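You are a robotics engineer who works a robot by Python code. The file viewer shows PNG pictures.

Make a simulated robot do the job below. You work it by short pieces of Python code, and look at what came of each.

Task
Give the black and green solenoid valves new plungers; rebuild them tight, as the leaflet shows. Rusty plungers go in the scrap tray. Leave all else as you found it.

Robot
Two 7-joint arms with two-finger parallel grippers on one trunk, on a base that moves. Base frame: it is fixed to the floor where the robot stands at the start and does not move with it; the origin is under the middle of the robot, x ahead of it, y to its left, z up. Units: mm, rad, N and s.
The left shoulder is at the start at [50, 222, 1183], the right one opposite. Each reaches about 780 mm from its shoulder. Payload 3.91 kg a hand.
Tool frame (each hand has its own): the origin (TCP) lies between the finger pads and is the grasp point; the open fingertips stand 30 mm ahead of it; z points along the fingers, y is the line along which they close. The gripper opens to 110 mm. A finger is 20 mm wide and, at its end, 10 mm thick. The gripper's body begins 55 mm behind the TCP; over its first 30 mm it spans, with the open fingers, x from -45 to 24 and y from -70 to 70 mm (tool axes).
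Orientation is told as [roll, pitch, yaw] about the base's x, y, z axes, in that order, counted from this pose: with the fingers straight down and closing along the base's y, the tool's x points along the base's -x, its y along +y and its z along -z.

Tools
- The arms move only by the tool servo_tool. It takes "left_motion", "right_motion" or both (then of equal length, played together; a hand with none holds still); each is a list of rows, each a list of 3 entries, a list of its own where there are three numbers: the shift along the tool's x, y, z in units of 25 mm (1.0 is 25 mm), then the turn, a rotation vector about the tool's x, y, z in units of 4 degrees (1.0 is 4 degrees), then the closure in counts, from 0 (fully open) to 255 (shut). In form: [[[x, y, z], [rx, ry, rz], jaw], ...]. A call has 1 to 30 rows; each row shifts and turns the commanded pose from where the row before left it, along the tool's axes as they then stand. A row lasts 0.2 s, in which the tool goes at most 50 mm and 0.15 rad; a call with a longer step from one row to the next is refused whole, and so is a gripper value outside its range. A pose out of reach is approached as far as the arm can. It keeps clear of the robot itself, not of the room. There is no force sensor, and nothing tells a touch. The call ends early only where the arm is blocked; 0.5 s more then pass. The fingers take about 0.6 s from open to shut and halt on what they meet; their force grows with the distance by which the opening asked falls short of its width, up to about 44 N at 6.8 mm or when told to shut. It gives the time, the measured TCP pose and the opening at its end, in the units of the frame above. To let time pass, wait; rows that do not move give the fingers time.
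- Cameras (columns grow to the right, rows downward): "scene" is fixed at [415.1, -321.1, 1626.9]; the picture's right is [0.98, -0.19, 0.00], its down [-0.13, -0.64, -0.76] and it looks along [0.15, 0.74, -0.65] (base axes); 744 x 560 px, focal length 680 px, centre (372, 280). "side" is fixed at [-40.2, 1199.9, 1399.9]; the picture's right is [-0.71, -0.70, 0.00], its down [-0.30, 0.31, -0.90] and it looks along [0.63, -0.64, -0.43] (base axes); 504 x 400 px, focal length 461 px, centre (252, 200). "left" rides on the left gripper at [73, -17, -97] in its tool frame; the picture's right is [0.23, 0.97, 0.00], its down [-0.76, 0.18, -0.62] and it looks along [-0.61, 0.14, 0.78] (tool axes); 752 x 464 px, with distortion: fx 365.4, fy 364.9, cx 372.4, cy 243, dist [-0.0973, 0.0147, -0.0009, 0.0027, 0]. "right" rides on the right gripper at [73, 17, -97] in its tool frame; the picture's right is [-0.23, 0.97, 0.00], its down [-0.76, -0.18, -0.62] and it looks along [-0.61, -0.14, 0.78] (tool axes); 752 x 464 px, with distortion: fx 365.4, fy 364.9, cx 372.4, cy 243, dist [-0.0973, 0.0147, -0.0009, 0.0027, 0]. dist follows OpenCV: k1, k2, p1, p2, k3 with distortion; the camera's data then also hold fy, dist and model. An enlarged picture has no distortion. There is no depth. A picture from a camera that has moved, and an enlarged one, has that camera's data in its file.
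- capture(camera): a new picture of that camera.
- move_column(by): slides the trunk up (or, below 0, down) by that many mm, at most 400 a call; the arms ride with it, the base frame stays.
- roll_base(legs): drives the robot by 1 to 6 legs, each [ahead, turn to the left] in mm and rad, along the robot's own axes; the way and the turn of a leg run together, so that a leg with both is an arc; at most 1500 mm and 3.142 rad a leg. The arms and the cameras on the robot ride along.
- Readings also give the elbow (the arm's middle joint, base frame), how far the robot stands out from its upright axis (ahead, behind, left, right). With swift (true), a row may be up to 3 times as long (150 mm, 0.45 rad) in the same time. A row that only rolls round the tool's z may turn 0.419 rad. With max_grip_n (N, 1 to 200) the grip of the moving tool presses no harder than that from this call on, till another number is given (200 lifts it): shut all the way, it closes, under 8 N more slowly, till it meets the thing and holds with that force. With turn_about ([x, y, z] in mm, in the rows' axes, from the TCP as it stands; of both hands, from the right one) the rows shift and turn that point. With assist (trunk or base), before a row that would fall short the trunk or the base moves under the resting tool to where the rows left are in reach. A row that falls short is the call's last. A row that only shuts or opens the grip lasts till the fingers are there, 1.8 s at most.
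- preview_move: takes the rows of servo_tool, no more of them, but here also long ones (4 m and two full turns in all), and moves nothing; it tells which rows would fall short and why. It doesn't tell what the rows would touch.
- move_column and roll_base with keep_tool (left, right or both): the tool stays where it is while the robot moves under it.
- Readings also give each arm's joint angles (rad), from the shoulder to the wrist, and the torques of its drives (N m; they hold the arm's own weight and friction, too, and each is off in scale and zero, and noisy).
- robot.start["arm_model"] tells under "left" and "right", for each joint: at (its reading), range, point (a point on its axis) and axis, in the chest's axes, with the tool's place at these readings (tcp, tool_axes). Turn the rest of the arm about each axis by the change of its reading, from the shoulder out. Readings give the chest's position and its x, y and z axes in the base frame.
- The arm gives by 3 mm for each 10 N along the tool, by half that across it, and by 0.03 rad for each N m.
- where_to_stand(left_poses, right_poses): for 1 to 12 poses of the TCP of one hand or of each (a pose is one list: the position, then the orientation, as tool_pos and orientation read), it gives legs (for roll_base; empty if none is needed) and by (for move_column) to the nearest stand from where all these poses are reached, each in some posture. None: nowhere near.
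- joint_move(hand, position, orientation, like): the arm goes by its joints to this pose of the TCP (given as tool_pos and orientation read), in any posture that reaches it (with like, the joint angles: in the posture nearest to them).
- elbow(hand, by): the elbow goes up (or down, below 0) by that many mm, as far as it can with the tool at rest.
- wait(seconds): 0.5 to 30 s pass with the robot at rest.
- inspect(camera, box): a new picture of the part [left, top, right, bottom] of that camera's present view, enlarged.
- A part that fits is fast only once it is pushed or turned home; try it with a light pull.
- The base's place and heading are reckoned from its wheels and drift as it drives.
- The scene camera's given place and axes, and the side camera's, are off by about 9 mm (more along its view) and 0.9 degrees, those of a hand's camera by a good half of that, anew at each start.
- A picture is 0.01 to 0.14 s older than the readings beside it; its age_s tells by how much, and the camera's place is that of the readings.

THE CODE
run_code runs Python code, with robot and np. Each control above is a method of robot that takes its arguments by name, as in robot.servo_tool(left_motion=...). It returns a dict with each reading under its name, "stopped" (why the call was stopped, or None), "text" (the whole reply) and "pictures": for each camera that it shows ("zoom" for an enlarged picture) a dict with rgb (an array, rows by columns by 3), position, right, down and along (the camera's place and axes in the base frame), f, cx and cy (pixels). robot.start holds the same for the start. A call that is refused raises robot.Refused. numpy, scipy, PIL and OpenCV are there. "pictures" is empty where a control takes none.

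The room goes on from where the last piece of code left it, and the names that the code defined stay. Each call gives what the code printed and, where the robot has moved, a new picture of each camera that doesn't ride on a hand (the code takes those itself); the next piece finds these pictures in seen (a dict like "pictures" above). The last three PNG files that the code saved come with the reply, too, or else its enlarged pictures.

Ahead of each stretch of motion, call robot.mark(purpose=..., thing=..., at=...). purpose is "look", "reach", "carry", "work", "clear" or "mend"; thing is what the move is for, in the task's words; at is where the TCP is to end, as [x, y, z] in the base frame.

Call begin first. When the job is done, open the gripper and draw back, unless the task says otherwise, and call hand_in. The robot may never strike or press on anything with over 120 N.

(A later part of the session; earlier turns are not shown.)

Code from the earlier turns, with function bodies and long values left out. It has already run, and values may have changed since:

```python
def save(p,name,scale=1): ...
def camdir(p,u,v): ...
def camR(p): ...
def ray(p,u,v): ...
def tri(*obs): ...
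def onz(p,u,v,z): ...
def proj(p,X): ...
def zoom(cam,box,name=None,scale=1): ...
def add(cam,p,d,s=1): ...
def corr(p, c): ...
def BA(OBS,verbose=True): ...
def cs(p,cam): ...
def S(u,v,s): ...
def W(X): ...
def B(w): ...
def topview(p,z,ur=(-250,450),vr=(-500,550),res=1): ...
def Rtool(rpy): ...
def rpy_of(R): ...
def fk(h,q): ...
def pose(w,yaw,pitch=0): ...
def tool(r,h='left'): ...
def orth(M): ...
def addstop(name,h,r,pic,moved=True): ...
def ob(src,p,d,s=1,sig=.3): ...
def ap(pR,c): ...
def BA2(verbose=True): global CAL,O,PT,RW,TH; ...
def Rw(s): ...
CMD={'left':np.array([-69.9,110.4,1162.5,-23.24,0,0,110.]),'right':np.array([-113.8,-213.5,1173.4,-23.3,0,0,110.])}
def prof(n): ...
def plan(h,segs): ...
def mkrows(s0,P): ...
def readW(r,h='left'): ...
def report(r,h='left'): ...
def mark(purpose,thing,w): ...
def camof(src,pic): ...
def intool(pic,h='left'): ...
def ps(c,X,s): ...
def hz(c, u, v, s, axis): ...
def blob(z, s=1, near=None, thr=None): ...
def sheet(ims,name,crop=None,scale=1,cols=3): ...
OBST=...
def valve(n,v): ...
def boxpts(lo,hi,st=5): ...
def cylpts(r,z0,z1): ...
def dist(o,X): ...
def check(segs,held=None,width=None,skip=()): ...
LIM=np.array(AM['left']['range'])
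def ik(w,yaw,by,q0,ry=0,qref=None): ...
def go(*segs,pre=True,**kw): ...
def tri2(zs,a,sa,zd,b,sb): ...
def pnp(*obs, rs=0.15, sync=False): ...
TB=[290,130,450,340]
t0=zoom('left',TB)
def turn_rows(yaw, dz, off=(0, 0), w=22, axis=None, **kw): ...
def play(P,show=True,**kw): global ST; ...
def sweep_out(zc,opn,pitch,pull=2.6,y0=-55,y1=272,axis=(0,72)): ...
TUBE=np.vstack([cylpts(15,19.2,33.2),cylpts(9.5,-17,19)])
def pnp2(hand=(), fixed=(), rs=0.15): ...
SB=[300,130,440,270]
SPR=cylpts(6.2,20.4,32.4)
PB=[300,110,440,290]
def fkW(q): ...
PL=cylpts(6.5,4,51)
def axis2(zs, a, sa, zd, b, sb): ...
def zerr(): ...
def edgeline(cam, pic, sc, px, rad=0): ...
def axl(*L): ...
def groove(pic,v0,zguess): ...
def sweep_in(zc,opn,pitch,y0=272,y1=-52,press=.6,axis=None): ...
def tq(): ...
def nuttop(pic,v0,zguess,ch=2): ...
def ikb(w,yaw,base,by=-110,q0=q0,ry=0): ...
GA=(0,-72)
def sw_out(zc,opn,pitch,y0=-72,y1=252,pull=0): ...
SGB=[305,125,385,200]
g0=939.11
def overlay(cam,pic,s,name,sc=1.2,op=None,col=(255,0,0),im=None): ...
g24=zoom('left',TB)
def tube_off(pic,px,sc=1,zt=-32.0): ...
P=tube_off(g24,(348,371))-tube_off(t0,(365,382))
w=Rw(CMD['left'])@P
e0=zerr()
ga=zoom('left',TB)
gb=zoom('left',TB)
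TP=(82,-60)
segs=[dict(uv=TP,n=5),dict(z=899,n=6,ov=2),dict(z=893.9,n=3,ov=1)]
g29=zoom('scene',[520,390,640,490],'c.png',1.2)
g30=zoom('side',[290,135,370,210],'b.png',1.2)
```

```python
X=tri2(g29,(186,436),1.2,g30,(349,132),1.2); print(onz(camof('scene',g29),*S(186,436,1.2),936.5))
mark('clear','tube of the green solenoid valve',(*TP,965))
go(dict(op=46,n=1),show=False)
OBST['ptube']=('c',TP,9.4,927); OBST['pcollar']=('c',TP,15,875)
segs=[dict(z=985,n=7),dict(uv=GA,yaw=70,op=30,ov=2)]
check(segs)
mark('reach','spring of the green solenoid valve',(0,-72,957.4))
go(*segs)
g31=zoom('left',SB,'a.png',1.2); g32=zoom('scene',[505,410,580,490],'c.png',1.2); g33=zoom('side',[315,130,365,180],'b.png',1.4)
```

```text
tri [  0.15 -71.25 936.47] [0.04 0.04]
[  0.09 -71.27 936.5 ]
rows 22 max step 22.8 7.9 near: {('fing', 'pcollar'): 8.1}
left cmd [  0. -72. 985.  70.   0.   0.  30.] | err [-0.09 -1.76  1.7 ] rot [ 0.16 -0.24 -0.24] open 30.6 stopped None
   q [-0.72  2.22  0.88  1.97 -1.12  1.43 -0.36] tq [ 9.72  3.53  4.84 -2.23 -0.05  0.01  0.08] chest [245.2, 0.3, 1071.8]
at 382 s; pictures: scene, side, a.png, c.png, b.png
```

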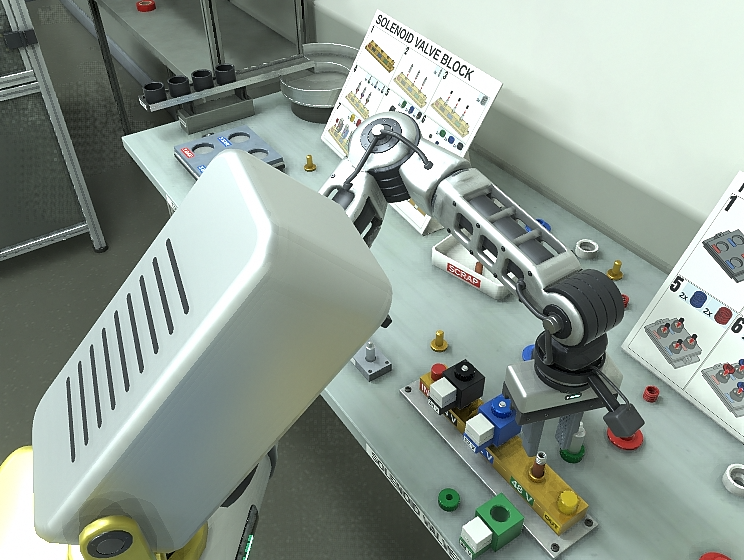

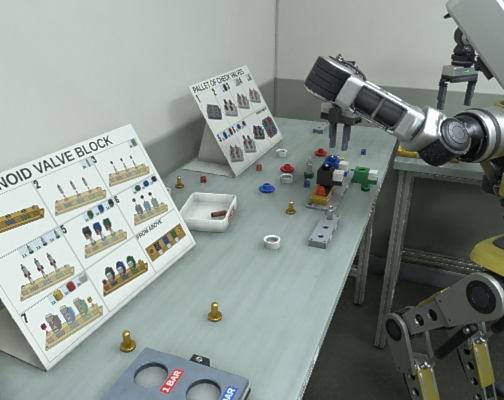

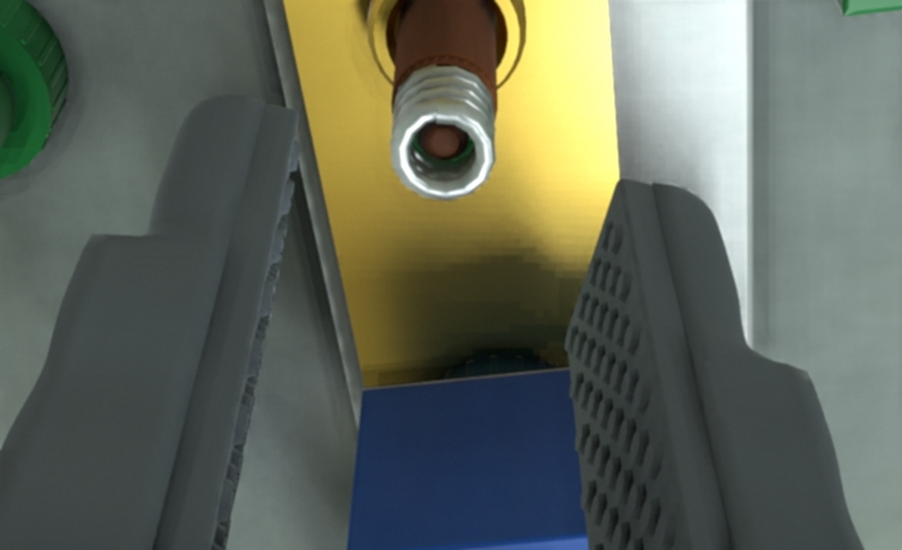

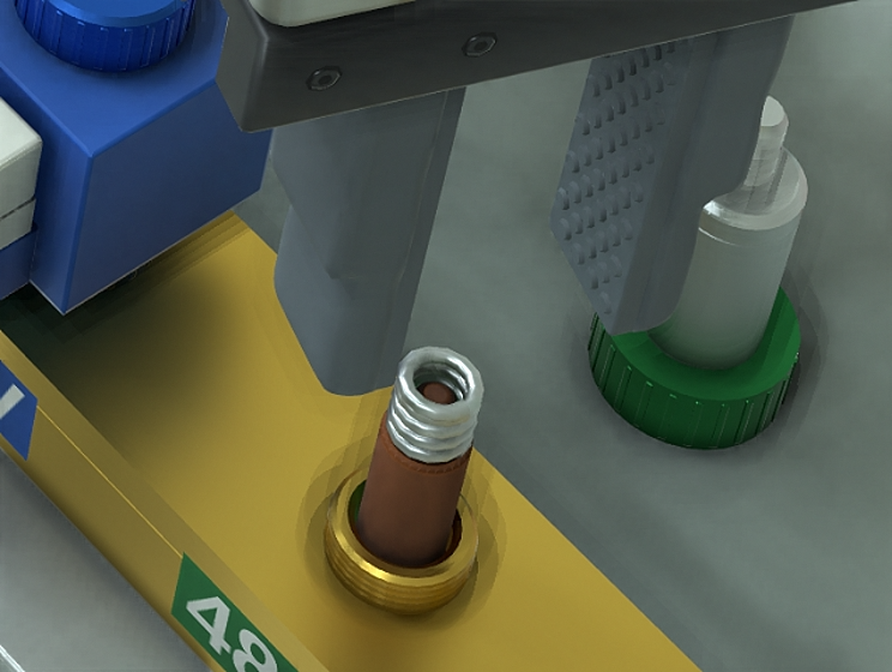

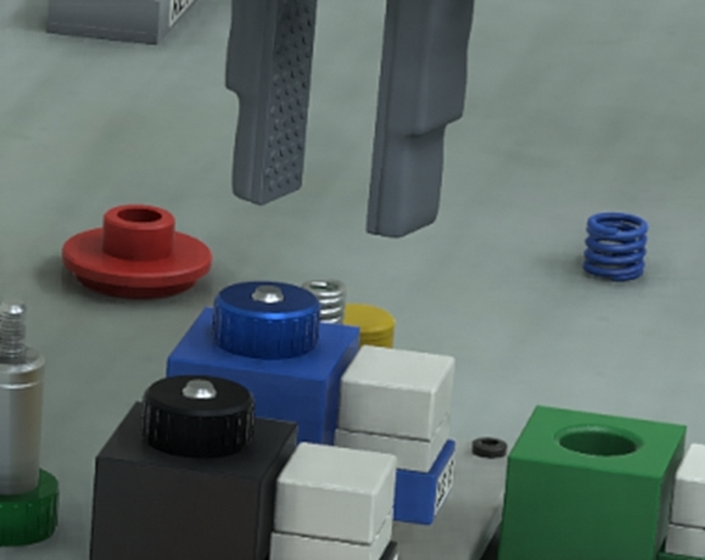

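```python
s=pnp2(hand=[(g31,1.2,{(0.1,-71.3,936.5):(443,155)})],fixed=[('scene',g32,1.2,{(1,-1):(612,335),(-1,-1):(551,228)}),('side',g33,1.4,{(-1,-1):(262,204),(1,-1):(300,187),(-1,1):(367,234)})])
print(onz(camof('scene',g32),*S(440,380,1.2),936.5), zerr())
```

```text
true [ -0.44 -74.14 987.26  69.75  -0.16  -0.26] off [-0.44 -2.14  2.26 -0.25 -0.16 -0.26] res [0.55 0.46 0.83 0.5  0.32 0.83]
[  0.21 -71.97 936.5 ] (1.7, 2.04)
at 382 s; pictures: none, as the robot has not moved
```

```python
CMD['left'][:3]=[-.4,-73.9,986.8]
go(dict(uv=(.1,-71.7),n=2),dict(z=957.6,op=26,n=4,ov=1)); print(zerr())
g34=zoom('left',SB,'a.png',1.2); g35=zoom('scene',[505,410,580,490],'c.png',1.2); g36=zoom('side',[315,130,365,180],'b.png',1.4)
```

```text
left cmd [  0.1 -71.7 957.6  70.    0.    0.   26. ] | err [-0.38  1.06 -2.4 ] rot [ 0.16 -0.24 -0.12] open 26.1 stopped None
   q [-0.76  2.21  0.83  2.01 -1.18  1.36 -0.34] tq [ 9.34  4.24  5.02 -2.01 -0.09 -0.01  0.02] chest [245.2, 0.3, 1071.8]
(-2.4, -1.01)
at 383 s; pictures: scene, side, a.png, c.png, b.png
```

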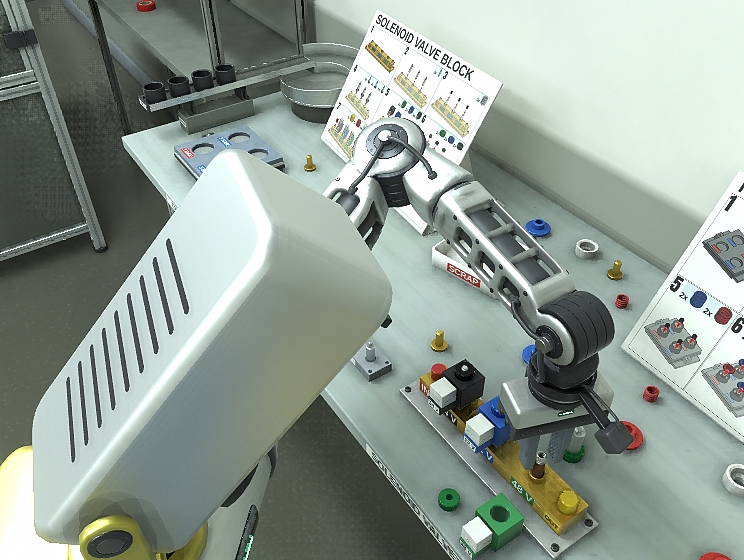

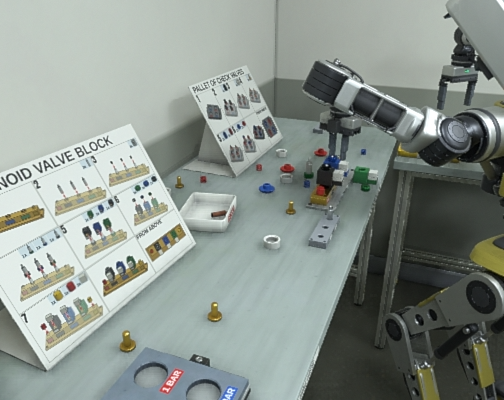

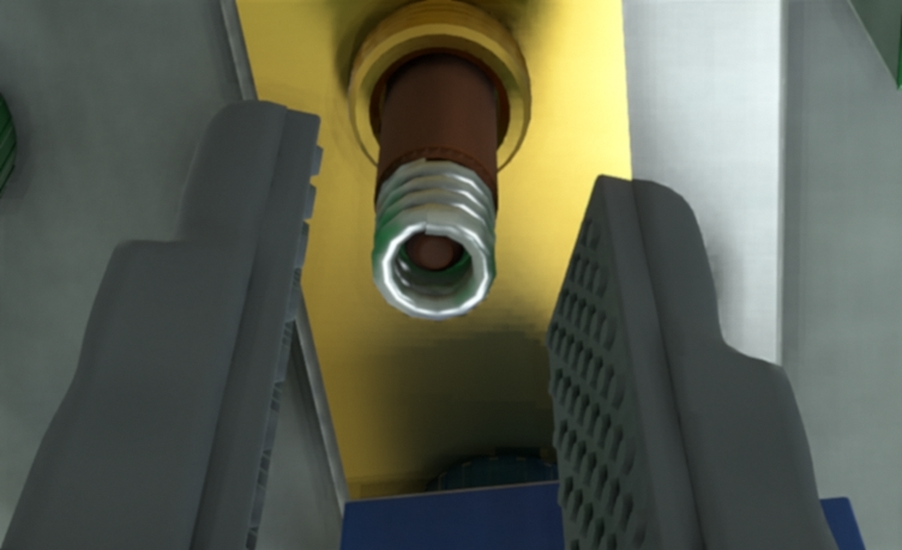

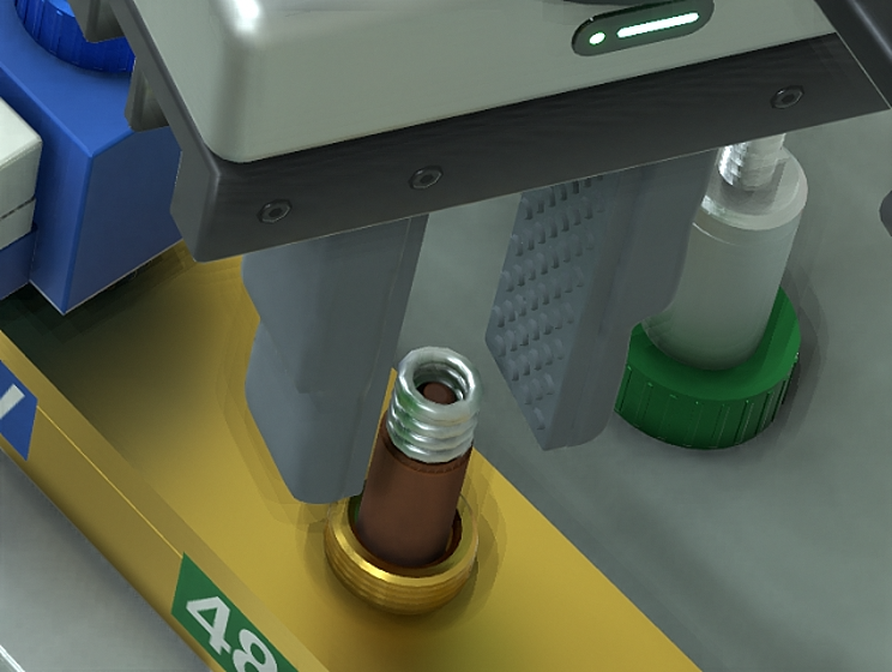

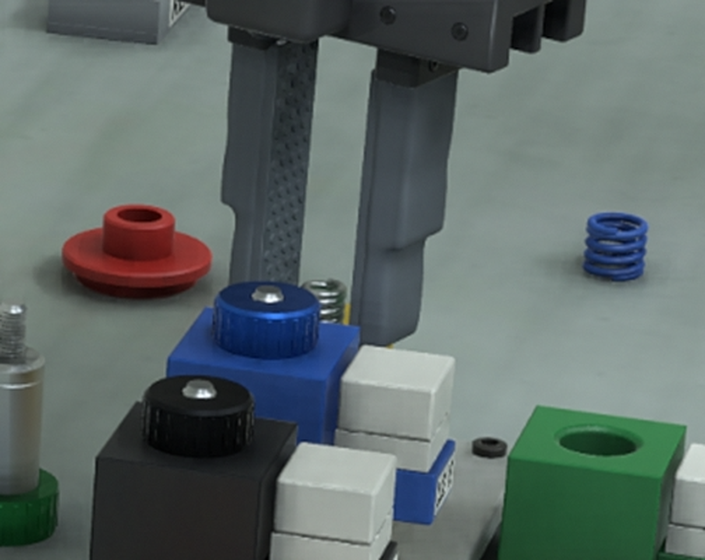

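```python
s=pnp2(hand=[(g34,1.2,{(0.15,-71.7,936.5):(434,270)})],fixed=[('scene',g35,1.2,{(1,-1):(544,450),(-1,-1):(485,338)}),('side',g36,1.4,{(-1,1):(352,343)})])
```

```text
true [ -0.61 -71.2  957.79  69.91  -0.19  -0.2 ] off [-0.71  0.5   0.19 -0.09 -0.19 -0.2 ] res [0.26 0.22 0.23 1.51]
at 383 s; pictures: none, as the robot has not moved
```

```python
CMD['left'][:3]=[-.5,-71.3,957.7]
go(dict(uv=(.1,-71.6),z=957.4,n=1),dict(op=0,n=1),max_grip_n=12); ga=zoom('left',SB)
SP=(76,-128)
mark('carry','spring of the green solenoid valve',(*SP,893.6))
go(dict(z=980,n=4)); gb=zoom('left',SB); sheet([ga,gb],'a.png',cols=2)
g37=zoom('scene',[505,410,580,490],'c.png',1.2); g38=zoom('side',[315,130,365,180],'b.png',1.4)
for yw in (70,50,30):
    check([dict(uv=SP,yaw=yw,n=6),dict(z=899,n=6,ov=2),dict(z=893.6,n=3,ov=1),dict(op=34,n=1)],held=SPR,width=12)
```

```text
left cmd [  0.1 -71.6 957.4  70.    0.    0.    0. ] | err [-0.    0.58 -2.1 ] rot [ 0.16 -0.24 -0.12] open 11.6 stopped None
   q [-0.76  2.21  0.83  2.   -1.18  1.36 -0.34] tq [ 9.52  3.96  5.01 -2.11 -0.06  0.03  0.05] chest [245.2, 0.3, 1071.8]
left cmd [  0.1 -71.6 980.   70.    0.    0.    0. ] | err [ 0.1   1.08 -0.6 ] rot [ 0.05 -0.2  -0.12] open 11.6 stopped None
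   q [-0.72  2.22  0.85  1.98 -1.13  1.41 -0.36] tq [ 8.78  4.65  4.99 -2.7  -0.04 -0.09  0.05] chest [245.2, 0.3, 1071.8]
rows 13 max step 28.6 0.0 near: {('held', 'gpl'): 10.6}
rows 13 max step 28.6 6.0 near: {('held', 'gpl'): 10.6}
rows 13 max step 28.6 12.1 near: {('held', 'gpl'): 10.6}
at 386 s; pictures: scene, side, a.png, c.png, b.png
```

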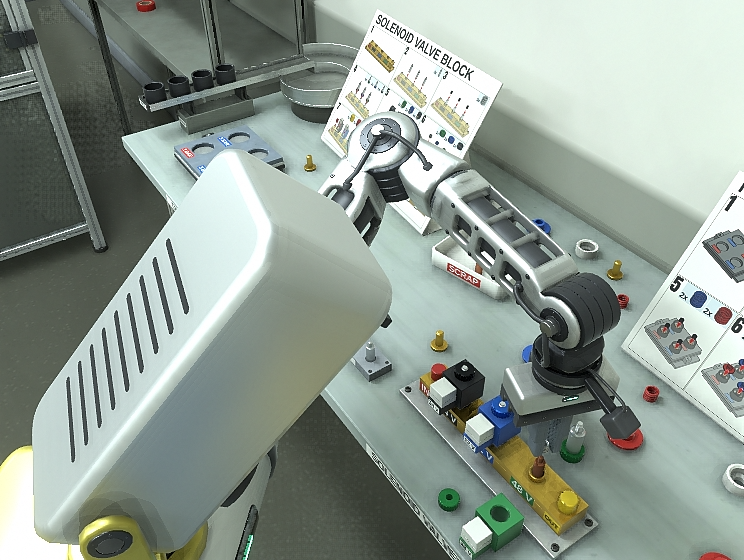

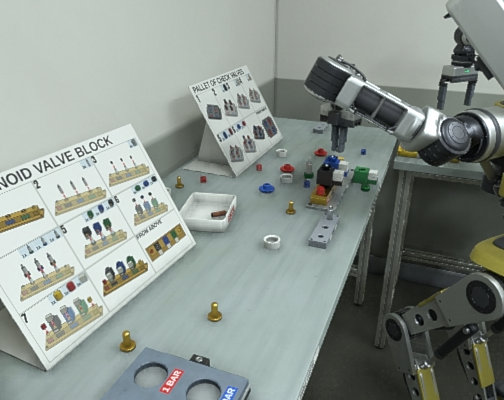

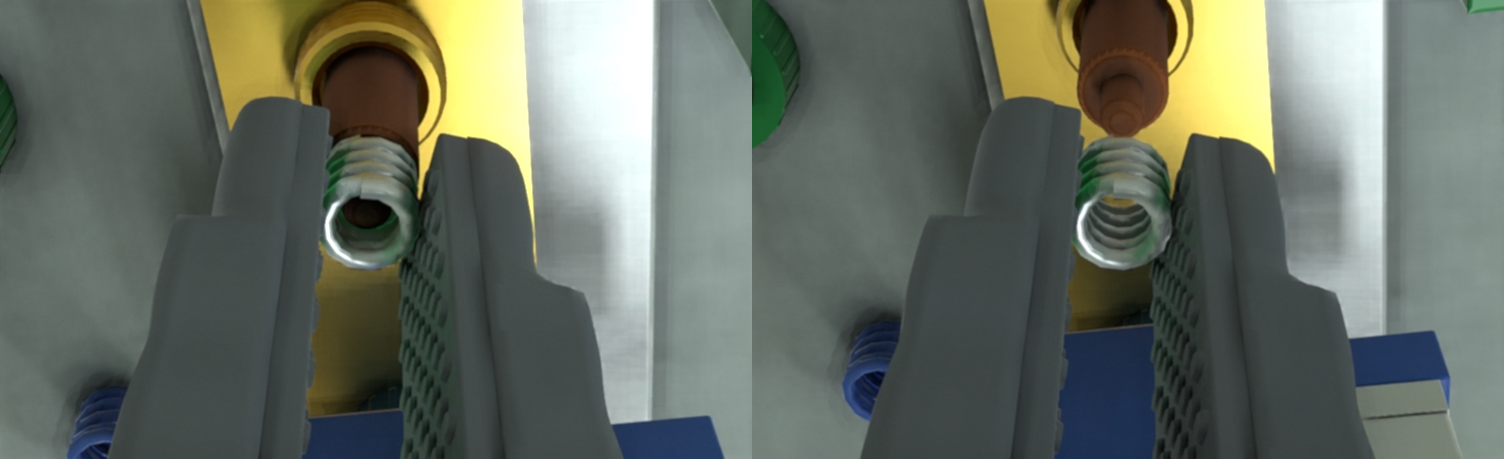

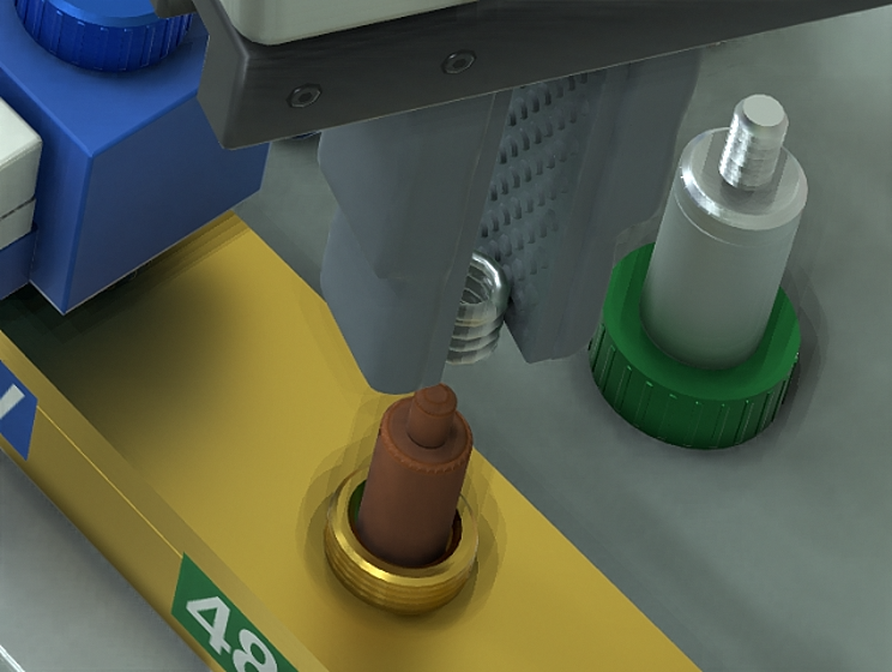

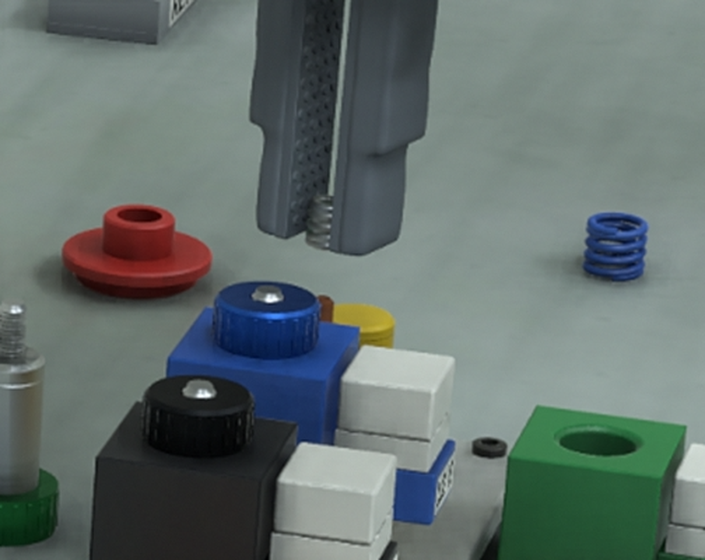

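```python
go(dict(uv=SP,n=6),dict(z=899,n=6,ov=2)); print(zerr())
SPB=[555,435,630,515]
g39=zoom('scene',SPB,'c.png',1.2); g40=zoom('side',[295,135,345,185],'b.png',1.4); g41=zoom('left',SB,'a.png')
```

```text
left cmd [  76. -128.  899.   70.    0.    0.    0.] | err [ 1.77  1.54 -2.2 ] rot [ 0.16 -0.24 -0.12] open 11.6 stopped None
   q [-1.04  2.4   0.84  1.6  -1.18  1.23 -0.54] tq [12.6   2.67  5.07 -2.16 -0.1  -0.04  0.06] chest [243.4, 0.5, 1071.3]
(-2.2, -0.25)
at 388 s; pictures: scene, side, c.png, b.png, a.png
```

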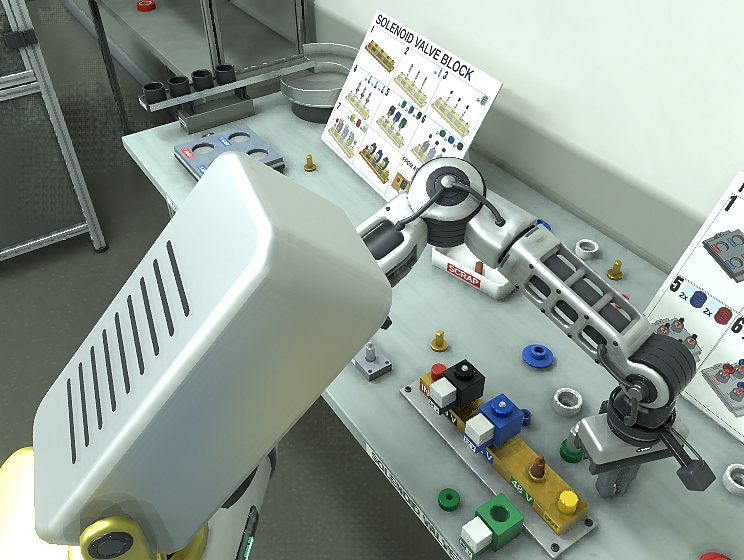

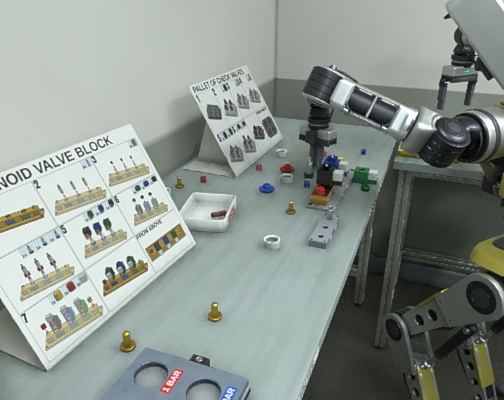

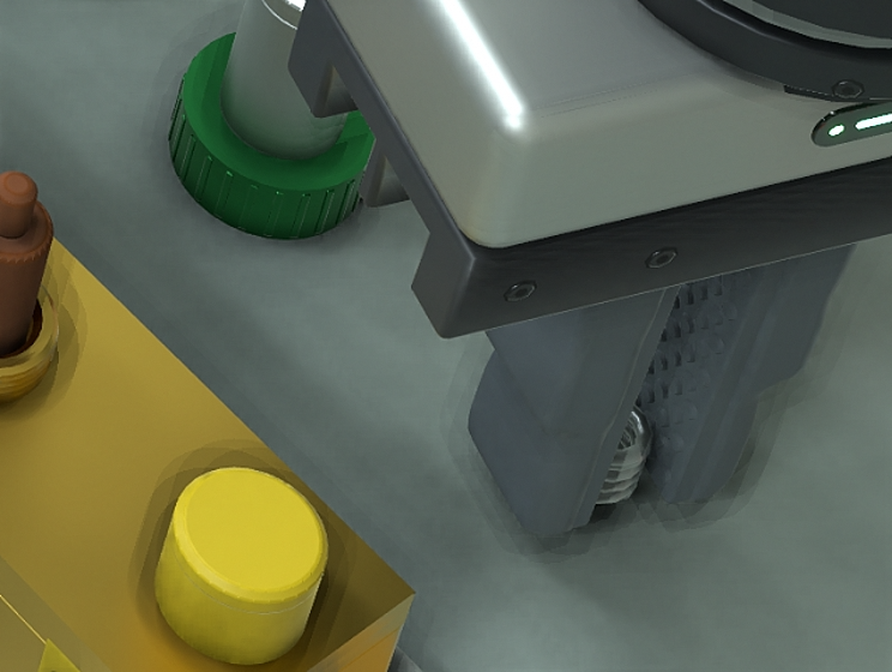

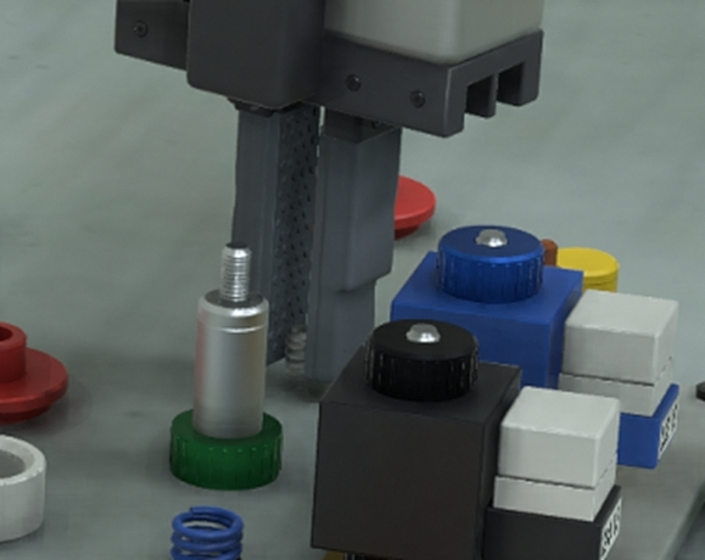

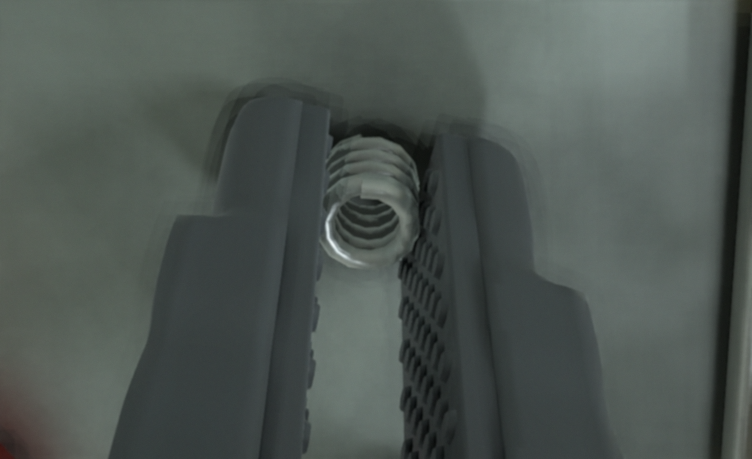

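```python
s=pnp2(fixed=[('scene',g39,1.2,{(1,-1):(664,502),(1,1):(591,522)}),('side',g40,1.4,{(-1,1):(306,375)})])
# same features at the last pose, where the true pose was better known
s0=CMD['left'].copy(); CMD['left'][:3]=[.1,-71.6,980]
pnp2(fixed=[('scene',g37,1.2,{(1,-1):(528,362),(1,1):(440,387)}),('side',g38,1.4,{(-1,1):(331,252)})]); CMD['left']=s0
```

```text
true [  76.49 -127.7   899.32   69.91   -0.17   -0.21] off [ 0.49  0.3   0.32 -0.09 -0.17 -0.21] res [0.48 0.71 0.74]
true [ -0.06 -71.61 980.75  69.92  -0.19  -0.21] off [-0.16 -0.01  0.75 -0.08 -0.19 -0.21] res [0.5  0.24 0.89]
at 388 s; pictures: none, as the robot has not moved
```

```python
go(dict(z=893.3,n=3)); print(zerr()); ga=zoom('left',SB)
mark('clear','spring of the green solenoid valve',(*SP,930))
go(dict(op=32,n=1),show=False); gb=zoom('left',SB); sheet([ga,gb],'a.png',cols=2)
OBST['pspr']=('c',SP,6.3,873); OBST['gpl']=('c',GA,6.5,933)
segs=[dict(z=978,n=7),dict(uv=(.1,-71.7),op=28,n=6,ov=2)]
check(segs)
mark('reach','rusty plunger of the green solenoid valve',(0,-72,937))
go(*segs)
g42=zoom('left',PB,'b.png',1.2); g43=zoom('scene',[505,410,630,510],'c.png',1.4); g44=zoom('side',[295,130,365,185])
```

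```text
left cmd [  76.  -128.   893.3   70.     0.     0.     0. ] | err [ 1.99  0.03 -0.4 ] rot [ 0.16 -0.24 -0.12] open 11.6 stopped None
   q [-1.05  2.41  0.84  1.6  -1.18  1.22 -0.54] tq [11.95  2.61  4.88 -2.12 -0.06 -0.01  0.03] chest [243.3, 0.5, 1071.3]
(-0.4, 1.38)
rows 11 max step 28.6 0.0 near: {('fing', 'pspr'): 9.8}
left cmd [  0.1 -71.7 978.   70.    0.    0.   28. ] | err [ 0.14  0.51 -2.2 ] rot [ 0.16 -0.24 -0.24] open 28.5 stopped None
   q [-0.73  2.21  0.86  1.98 -1.15  1.41 -0.35] tq [ 9.21  4.06  4.96 -2.79  0.05  0.1  -0.03] chest [245.4, 0.0, 1073.3]
at 392 s; pictures: scene, side, a.png, b.png, c.png
```

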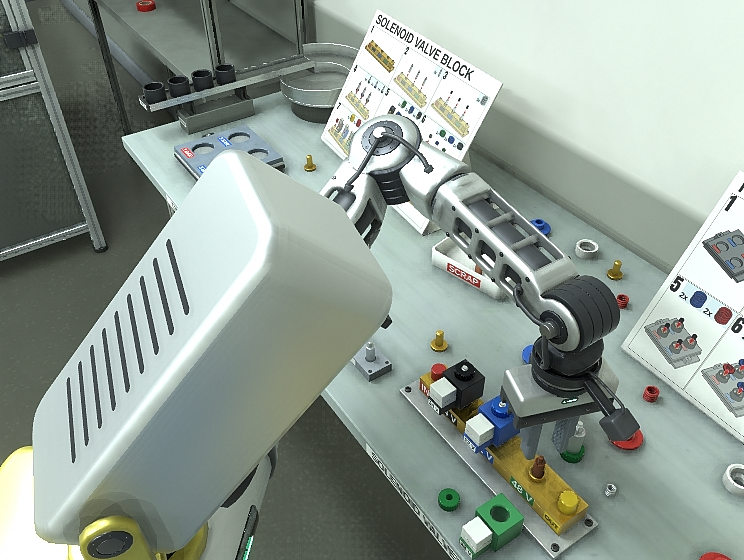

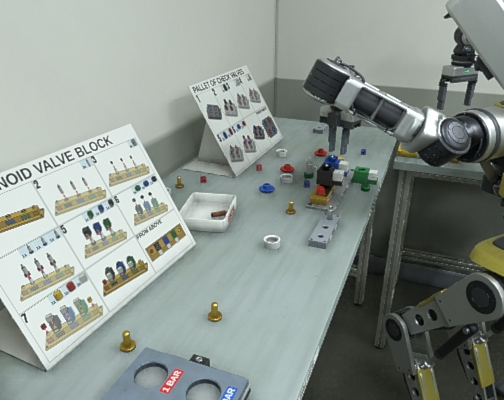

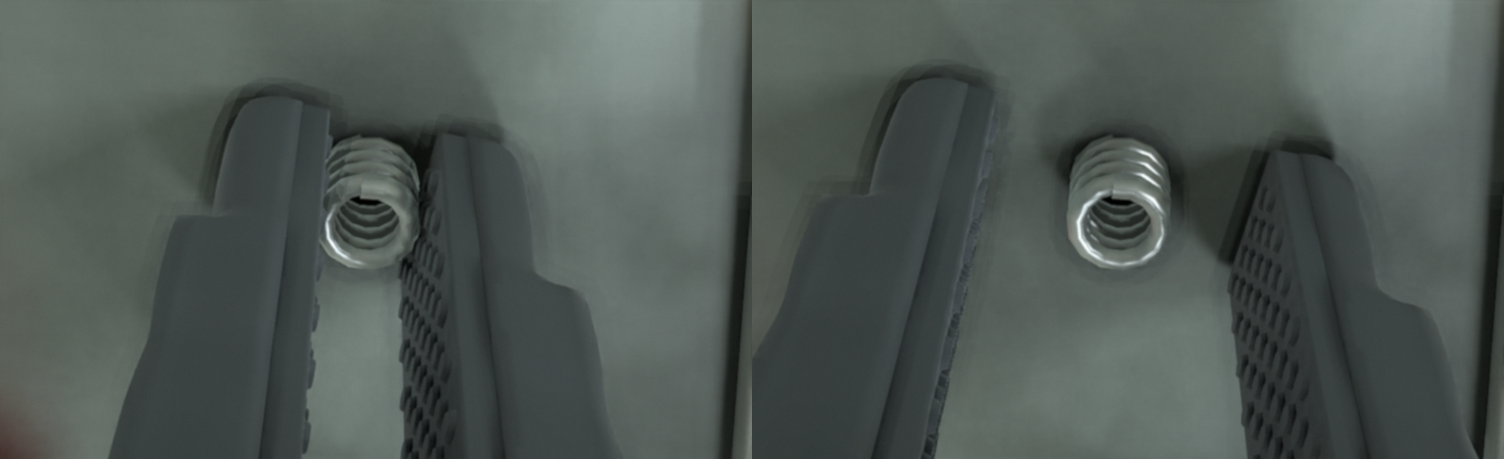

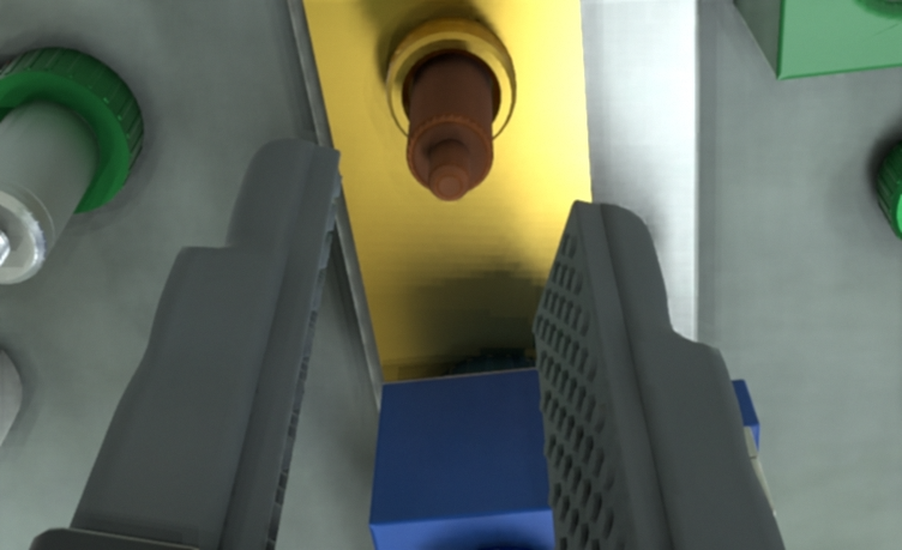

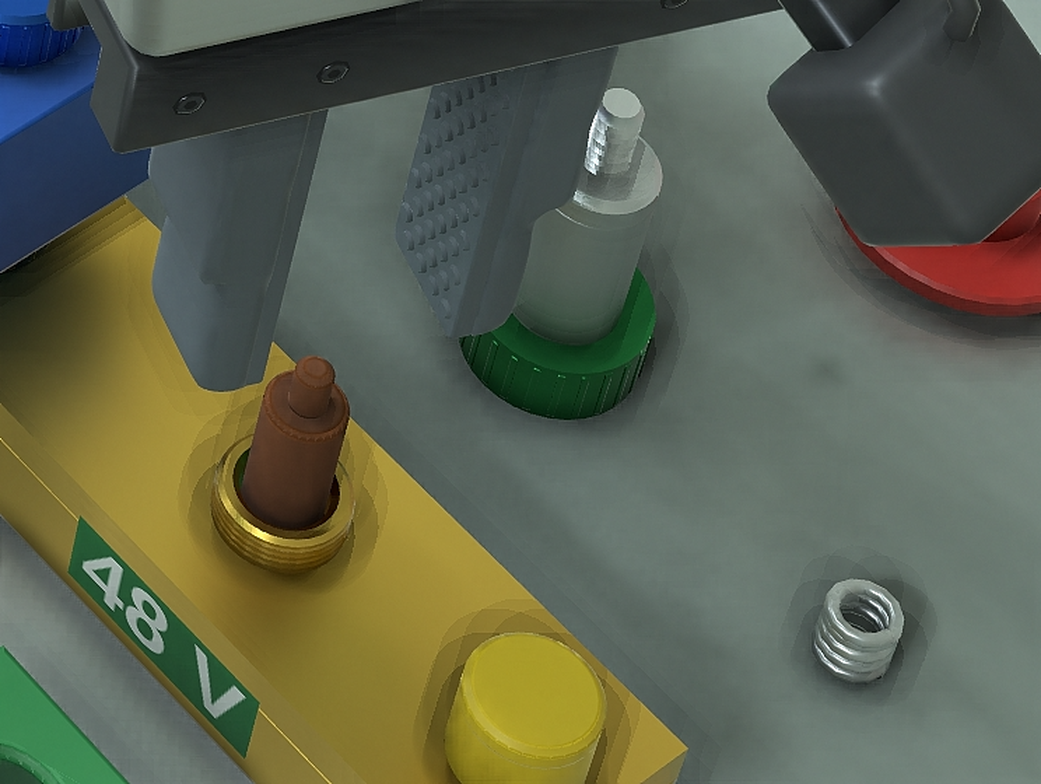

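```python
s=pnp2(hand=[(g42,1.2,{(0.15,-71.7,933):(449,180)})],fixed=[('scene',g43,1.4,{(1,-1):(448,338),(-1,-1):(396,232)})])
print('spring',onz(camof('scene',g43),*S(864,607,1.4),872.5),'tube',onz(camof('scene',g43),*S(622,104,1.4),926.2))
base=(242.6,-.1,-.318)
for w,yw,ry in [((235,265,915.5),35,-15),((235,265,985),35,-15),((235,265,915.5),70,-15),((235,265,915.5),70,0),((-50,218.5,914.7),70,0),((-50,218.5,950),70,0),((-50,218.5,985),70,0),((-50,218.5,914.7),110,0)]:
    q,e,m=ikb(w,yw,base,ry=ry); print(w,yw,ry,np.round(q,2),round(e,2),round(m,2))
print(LIM)
save(robot.capture(camera='scene')['pictures']['scene'],'a.png')
gt=zoom('side',[170,180,250,240],'b.png',1.5)
```

```text
true [  0.7  -70.95 977.72  69.7   -0.15  -0.27] off [ 0.6   0.75 -0.28 -0.3  -0.15 -0.27] res [0.42 0.33 0.55]
spring [  77.74 -127.75  872.5 ] tube [ 80.55 -60.57 926.2 ]
(235, 265, 915.5) 35 -15 [-0.08  1.92 -0.31  1.34 -1.36  1.16 -2.06] 0.0 0.64
(235, 265, 985) 35 -15 [-0.04  2.02 -0.25  1.29 -1.28  1.3  -2.13] 0.0 0.55
(235, 265, 915.5) 70 -15 [-0.39  1.98 -0.1   1.22 -1.29  1.28 -1.49] 0.0 0.58
(235, 265, 915.5) 70 0 [-0.44  1.97 -0.11  1.03 -0.94  1.31 -1.76] 0.0 0.59
(-50, 218.5, 914.7) 70 0 [ 1.3   2.29 -1.3   2.42 -1.4   1.48 -1.05] 0.0 0.09
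(-50, 218.5, 950) 70 0 [ 1.27  2.3  -1.14  2.39 -1.28  1.57 -1.06] 0.0 0.12
(-50, 218.5, 985) 70 0 [ 1.22  2.31 -0.97  2.35 -1.17  1.63 -1.08] 0.0 0.16
(-50, 218.5, 914.7) 110 0 [ 1.3   2.29 -1.3   2.42 -1.4   1.48 -0.35] 0.0 0.09
[[-1.15  2.97]
 [-0.4   2.57]
 [-2.57  2.57]
 [ 0.03  2.51]
 [-2.86  2.86]
 [-2.01  2.01]
 [-3.    3.  ]]
at 392 s; pictures: a.png, b.png
```

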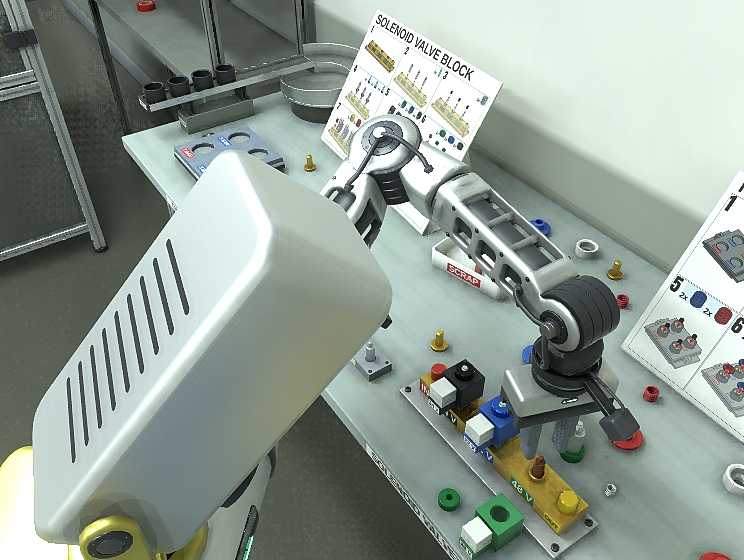

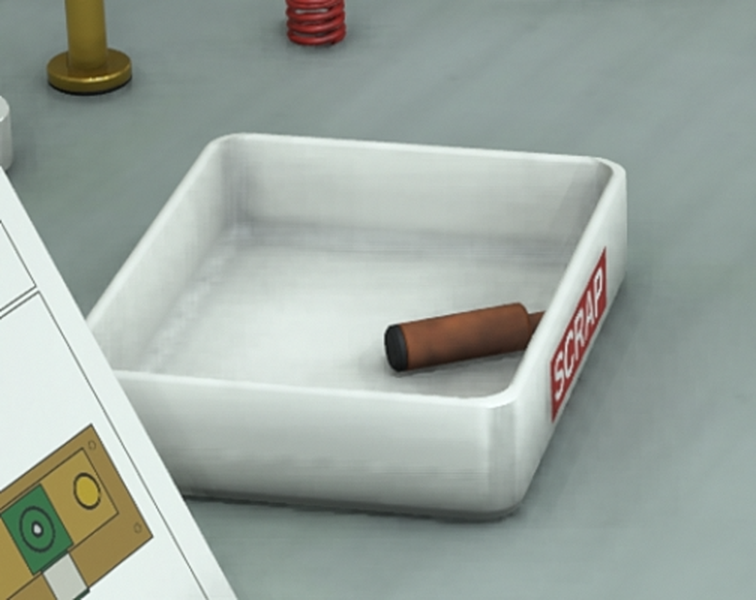

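```python
c=camof('side',gt); print([onz(c,*S(*p,1.5),870) for p in [(395,347),(540,320)]])
CMD['left'][:3]=[.6,-71.1,977.8]
go(dict(uv=(.1,-71.7),n=2),dict(z=937.3,op=26,n=5,ov=2),show=False); ga=zoom('left',PB)
go(dict(op=0,n=1),max_grip_n=25); gb=zoom('left',PB)
RP=(252,268)
mark('carry','rusty plunger of the green solenoid valve',(*RP,915.5))
go(dict(z=985,n=6)); gc=zoom('left',PB); sheet([ga,gb,gc],'a.png',cols=3,scale=.8)
g45=zoom('scene',[505,410,580,490],'c.png',1.2); g46=zoom('side',[315,130,365,180],'b.png',1.4)
```

```text
[array([233.33, 295.86, 870.  ]), array([204.1 , 267.01, 870.  ])]
left cmd [  0.1 -71.7 937.3  70.    0.    0.    0. ] | err [-0.35 -0.15 -2.3 ] rot [ 0.2  -0.13 -0.24] open 11.7 stopped None
   q [-0.8   2.21  0.81  2.02 -1.22  1.31 -0.33] tq [ 9.38  3.86  5.01 -2.05 -0.04  0.02  0.03] chest [245.3, 0.0, 1073.3]
left cmd [  0.1 -71.7 985.   70.    0.    0.    0. ] | err [-0.14 -0.67 -1.1 ] rot [ 0.2  -0.13 -0.24] open 11.6 stopped None
   q [-0.72  2.21  0.87  1.98 -1.13  1.43 -0.36] tq [ 9.77  4.56  5.1  -2.64 -0.02  0.02  0.02] chest [245.3, 0.0, 1073.1]
at 397 s; pictures: scene, side, a.png, c.png, b.png
```

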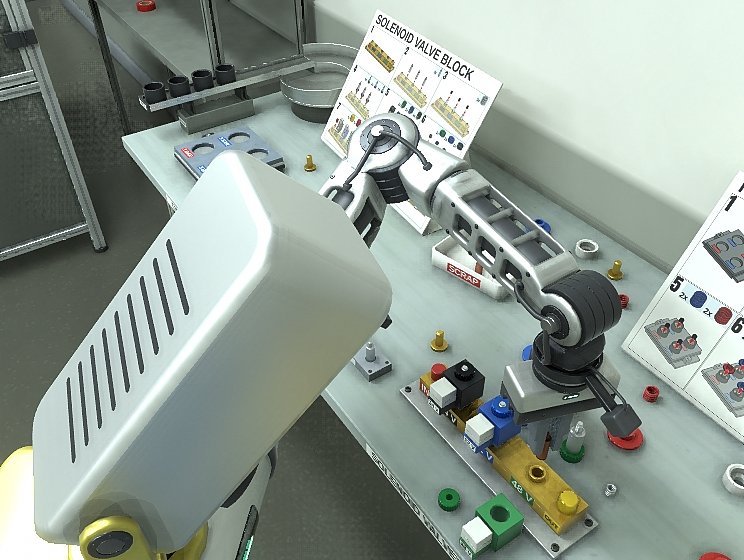

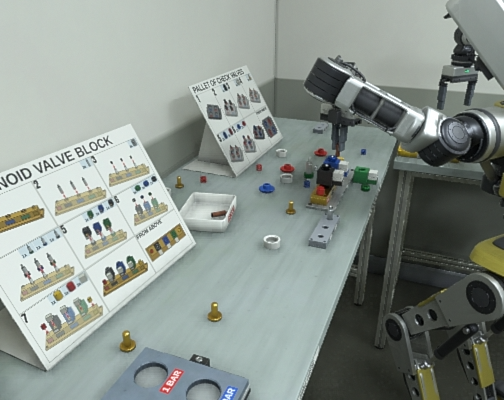

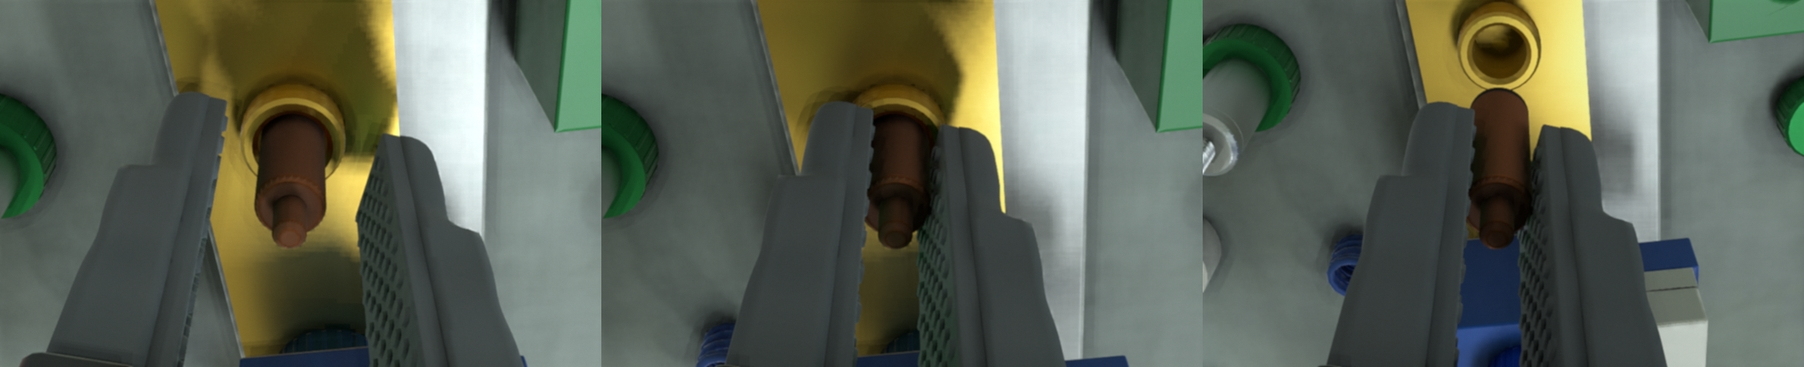

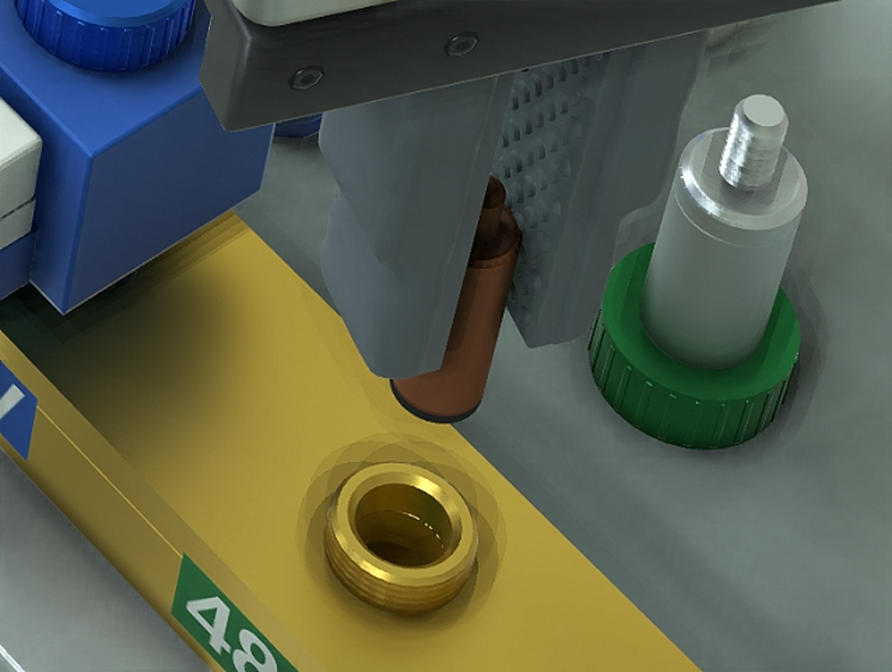

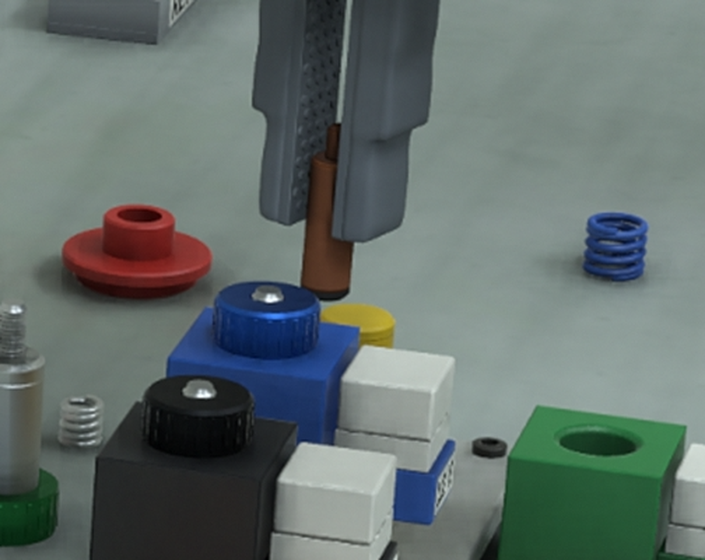

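```python
RP=(260,280); OBST.pop('gpl',None)
segs=[dict(z=1030,n=4),dict(uv=RP,n=14,ov=3),dict(z=922,n=7,ov=3)]
check(segs,held=PL,width=12); print(plan('left',segs)[:,:3].round(0).tolist())
mark('carry','rusty plunger of the green solenoid valve',(*RP,915.5))
go(*segs); print(zerr())
g47=zoom('side',[170,160,250,240],'b.png',1.5); g48=zoom('left',[150,20,600,330],'a.png',1.2)
```

```text
rows 19 max step 39.8 0.0 near: {}
[[0.0, -72.0, 989.0], [2.0, -69.0, 1008.0], [14.0, -53.0, 1026.0], [36.0, -24.0, 1030.0], [59.0, 8.0, 1030.0], [83.0, 40.0, 1030.0], [106.0, 72.0, 1030.0], [130.0, 104.0, 1030.0], [154.0, 136.0, 1030.0], [177.0, 168.0, 1030.0], [201.0, 200.0, 1030.0], [225.0, 232.0, 1030.0], [246.0, 261.0, 1028.0], [258.0, 277.0, 1014.0], [260.0, 280.0, 990.0], [260.0, 280.0, 962.0], [260.0, 280.0, 938.0], [260.0, 280.0, 924.0], [260.0, 280.0, 922.0]]
left cmd [260. 280. 922.  70.   0.   0.   0.] | err [ 0.2  -2.01 -1.1 ] rot [ 0.09 -0.09 -0.24] open 11.6 stopped None
   q [-0.85  1.83  0.64  0.8  -1.29  1.53 -1.8 ] tq [ 7.46  9.4   4.05 -1.42 -0.03  0.01  0.04] chest [244.3, -0.6, 1071.0]
(-1.1, 0.5)
at 401 s; pictures: scene, side, b.png, a.png
```

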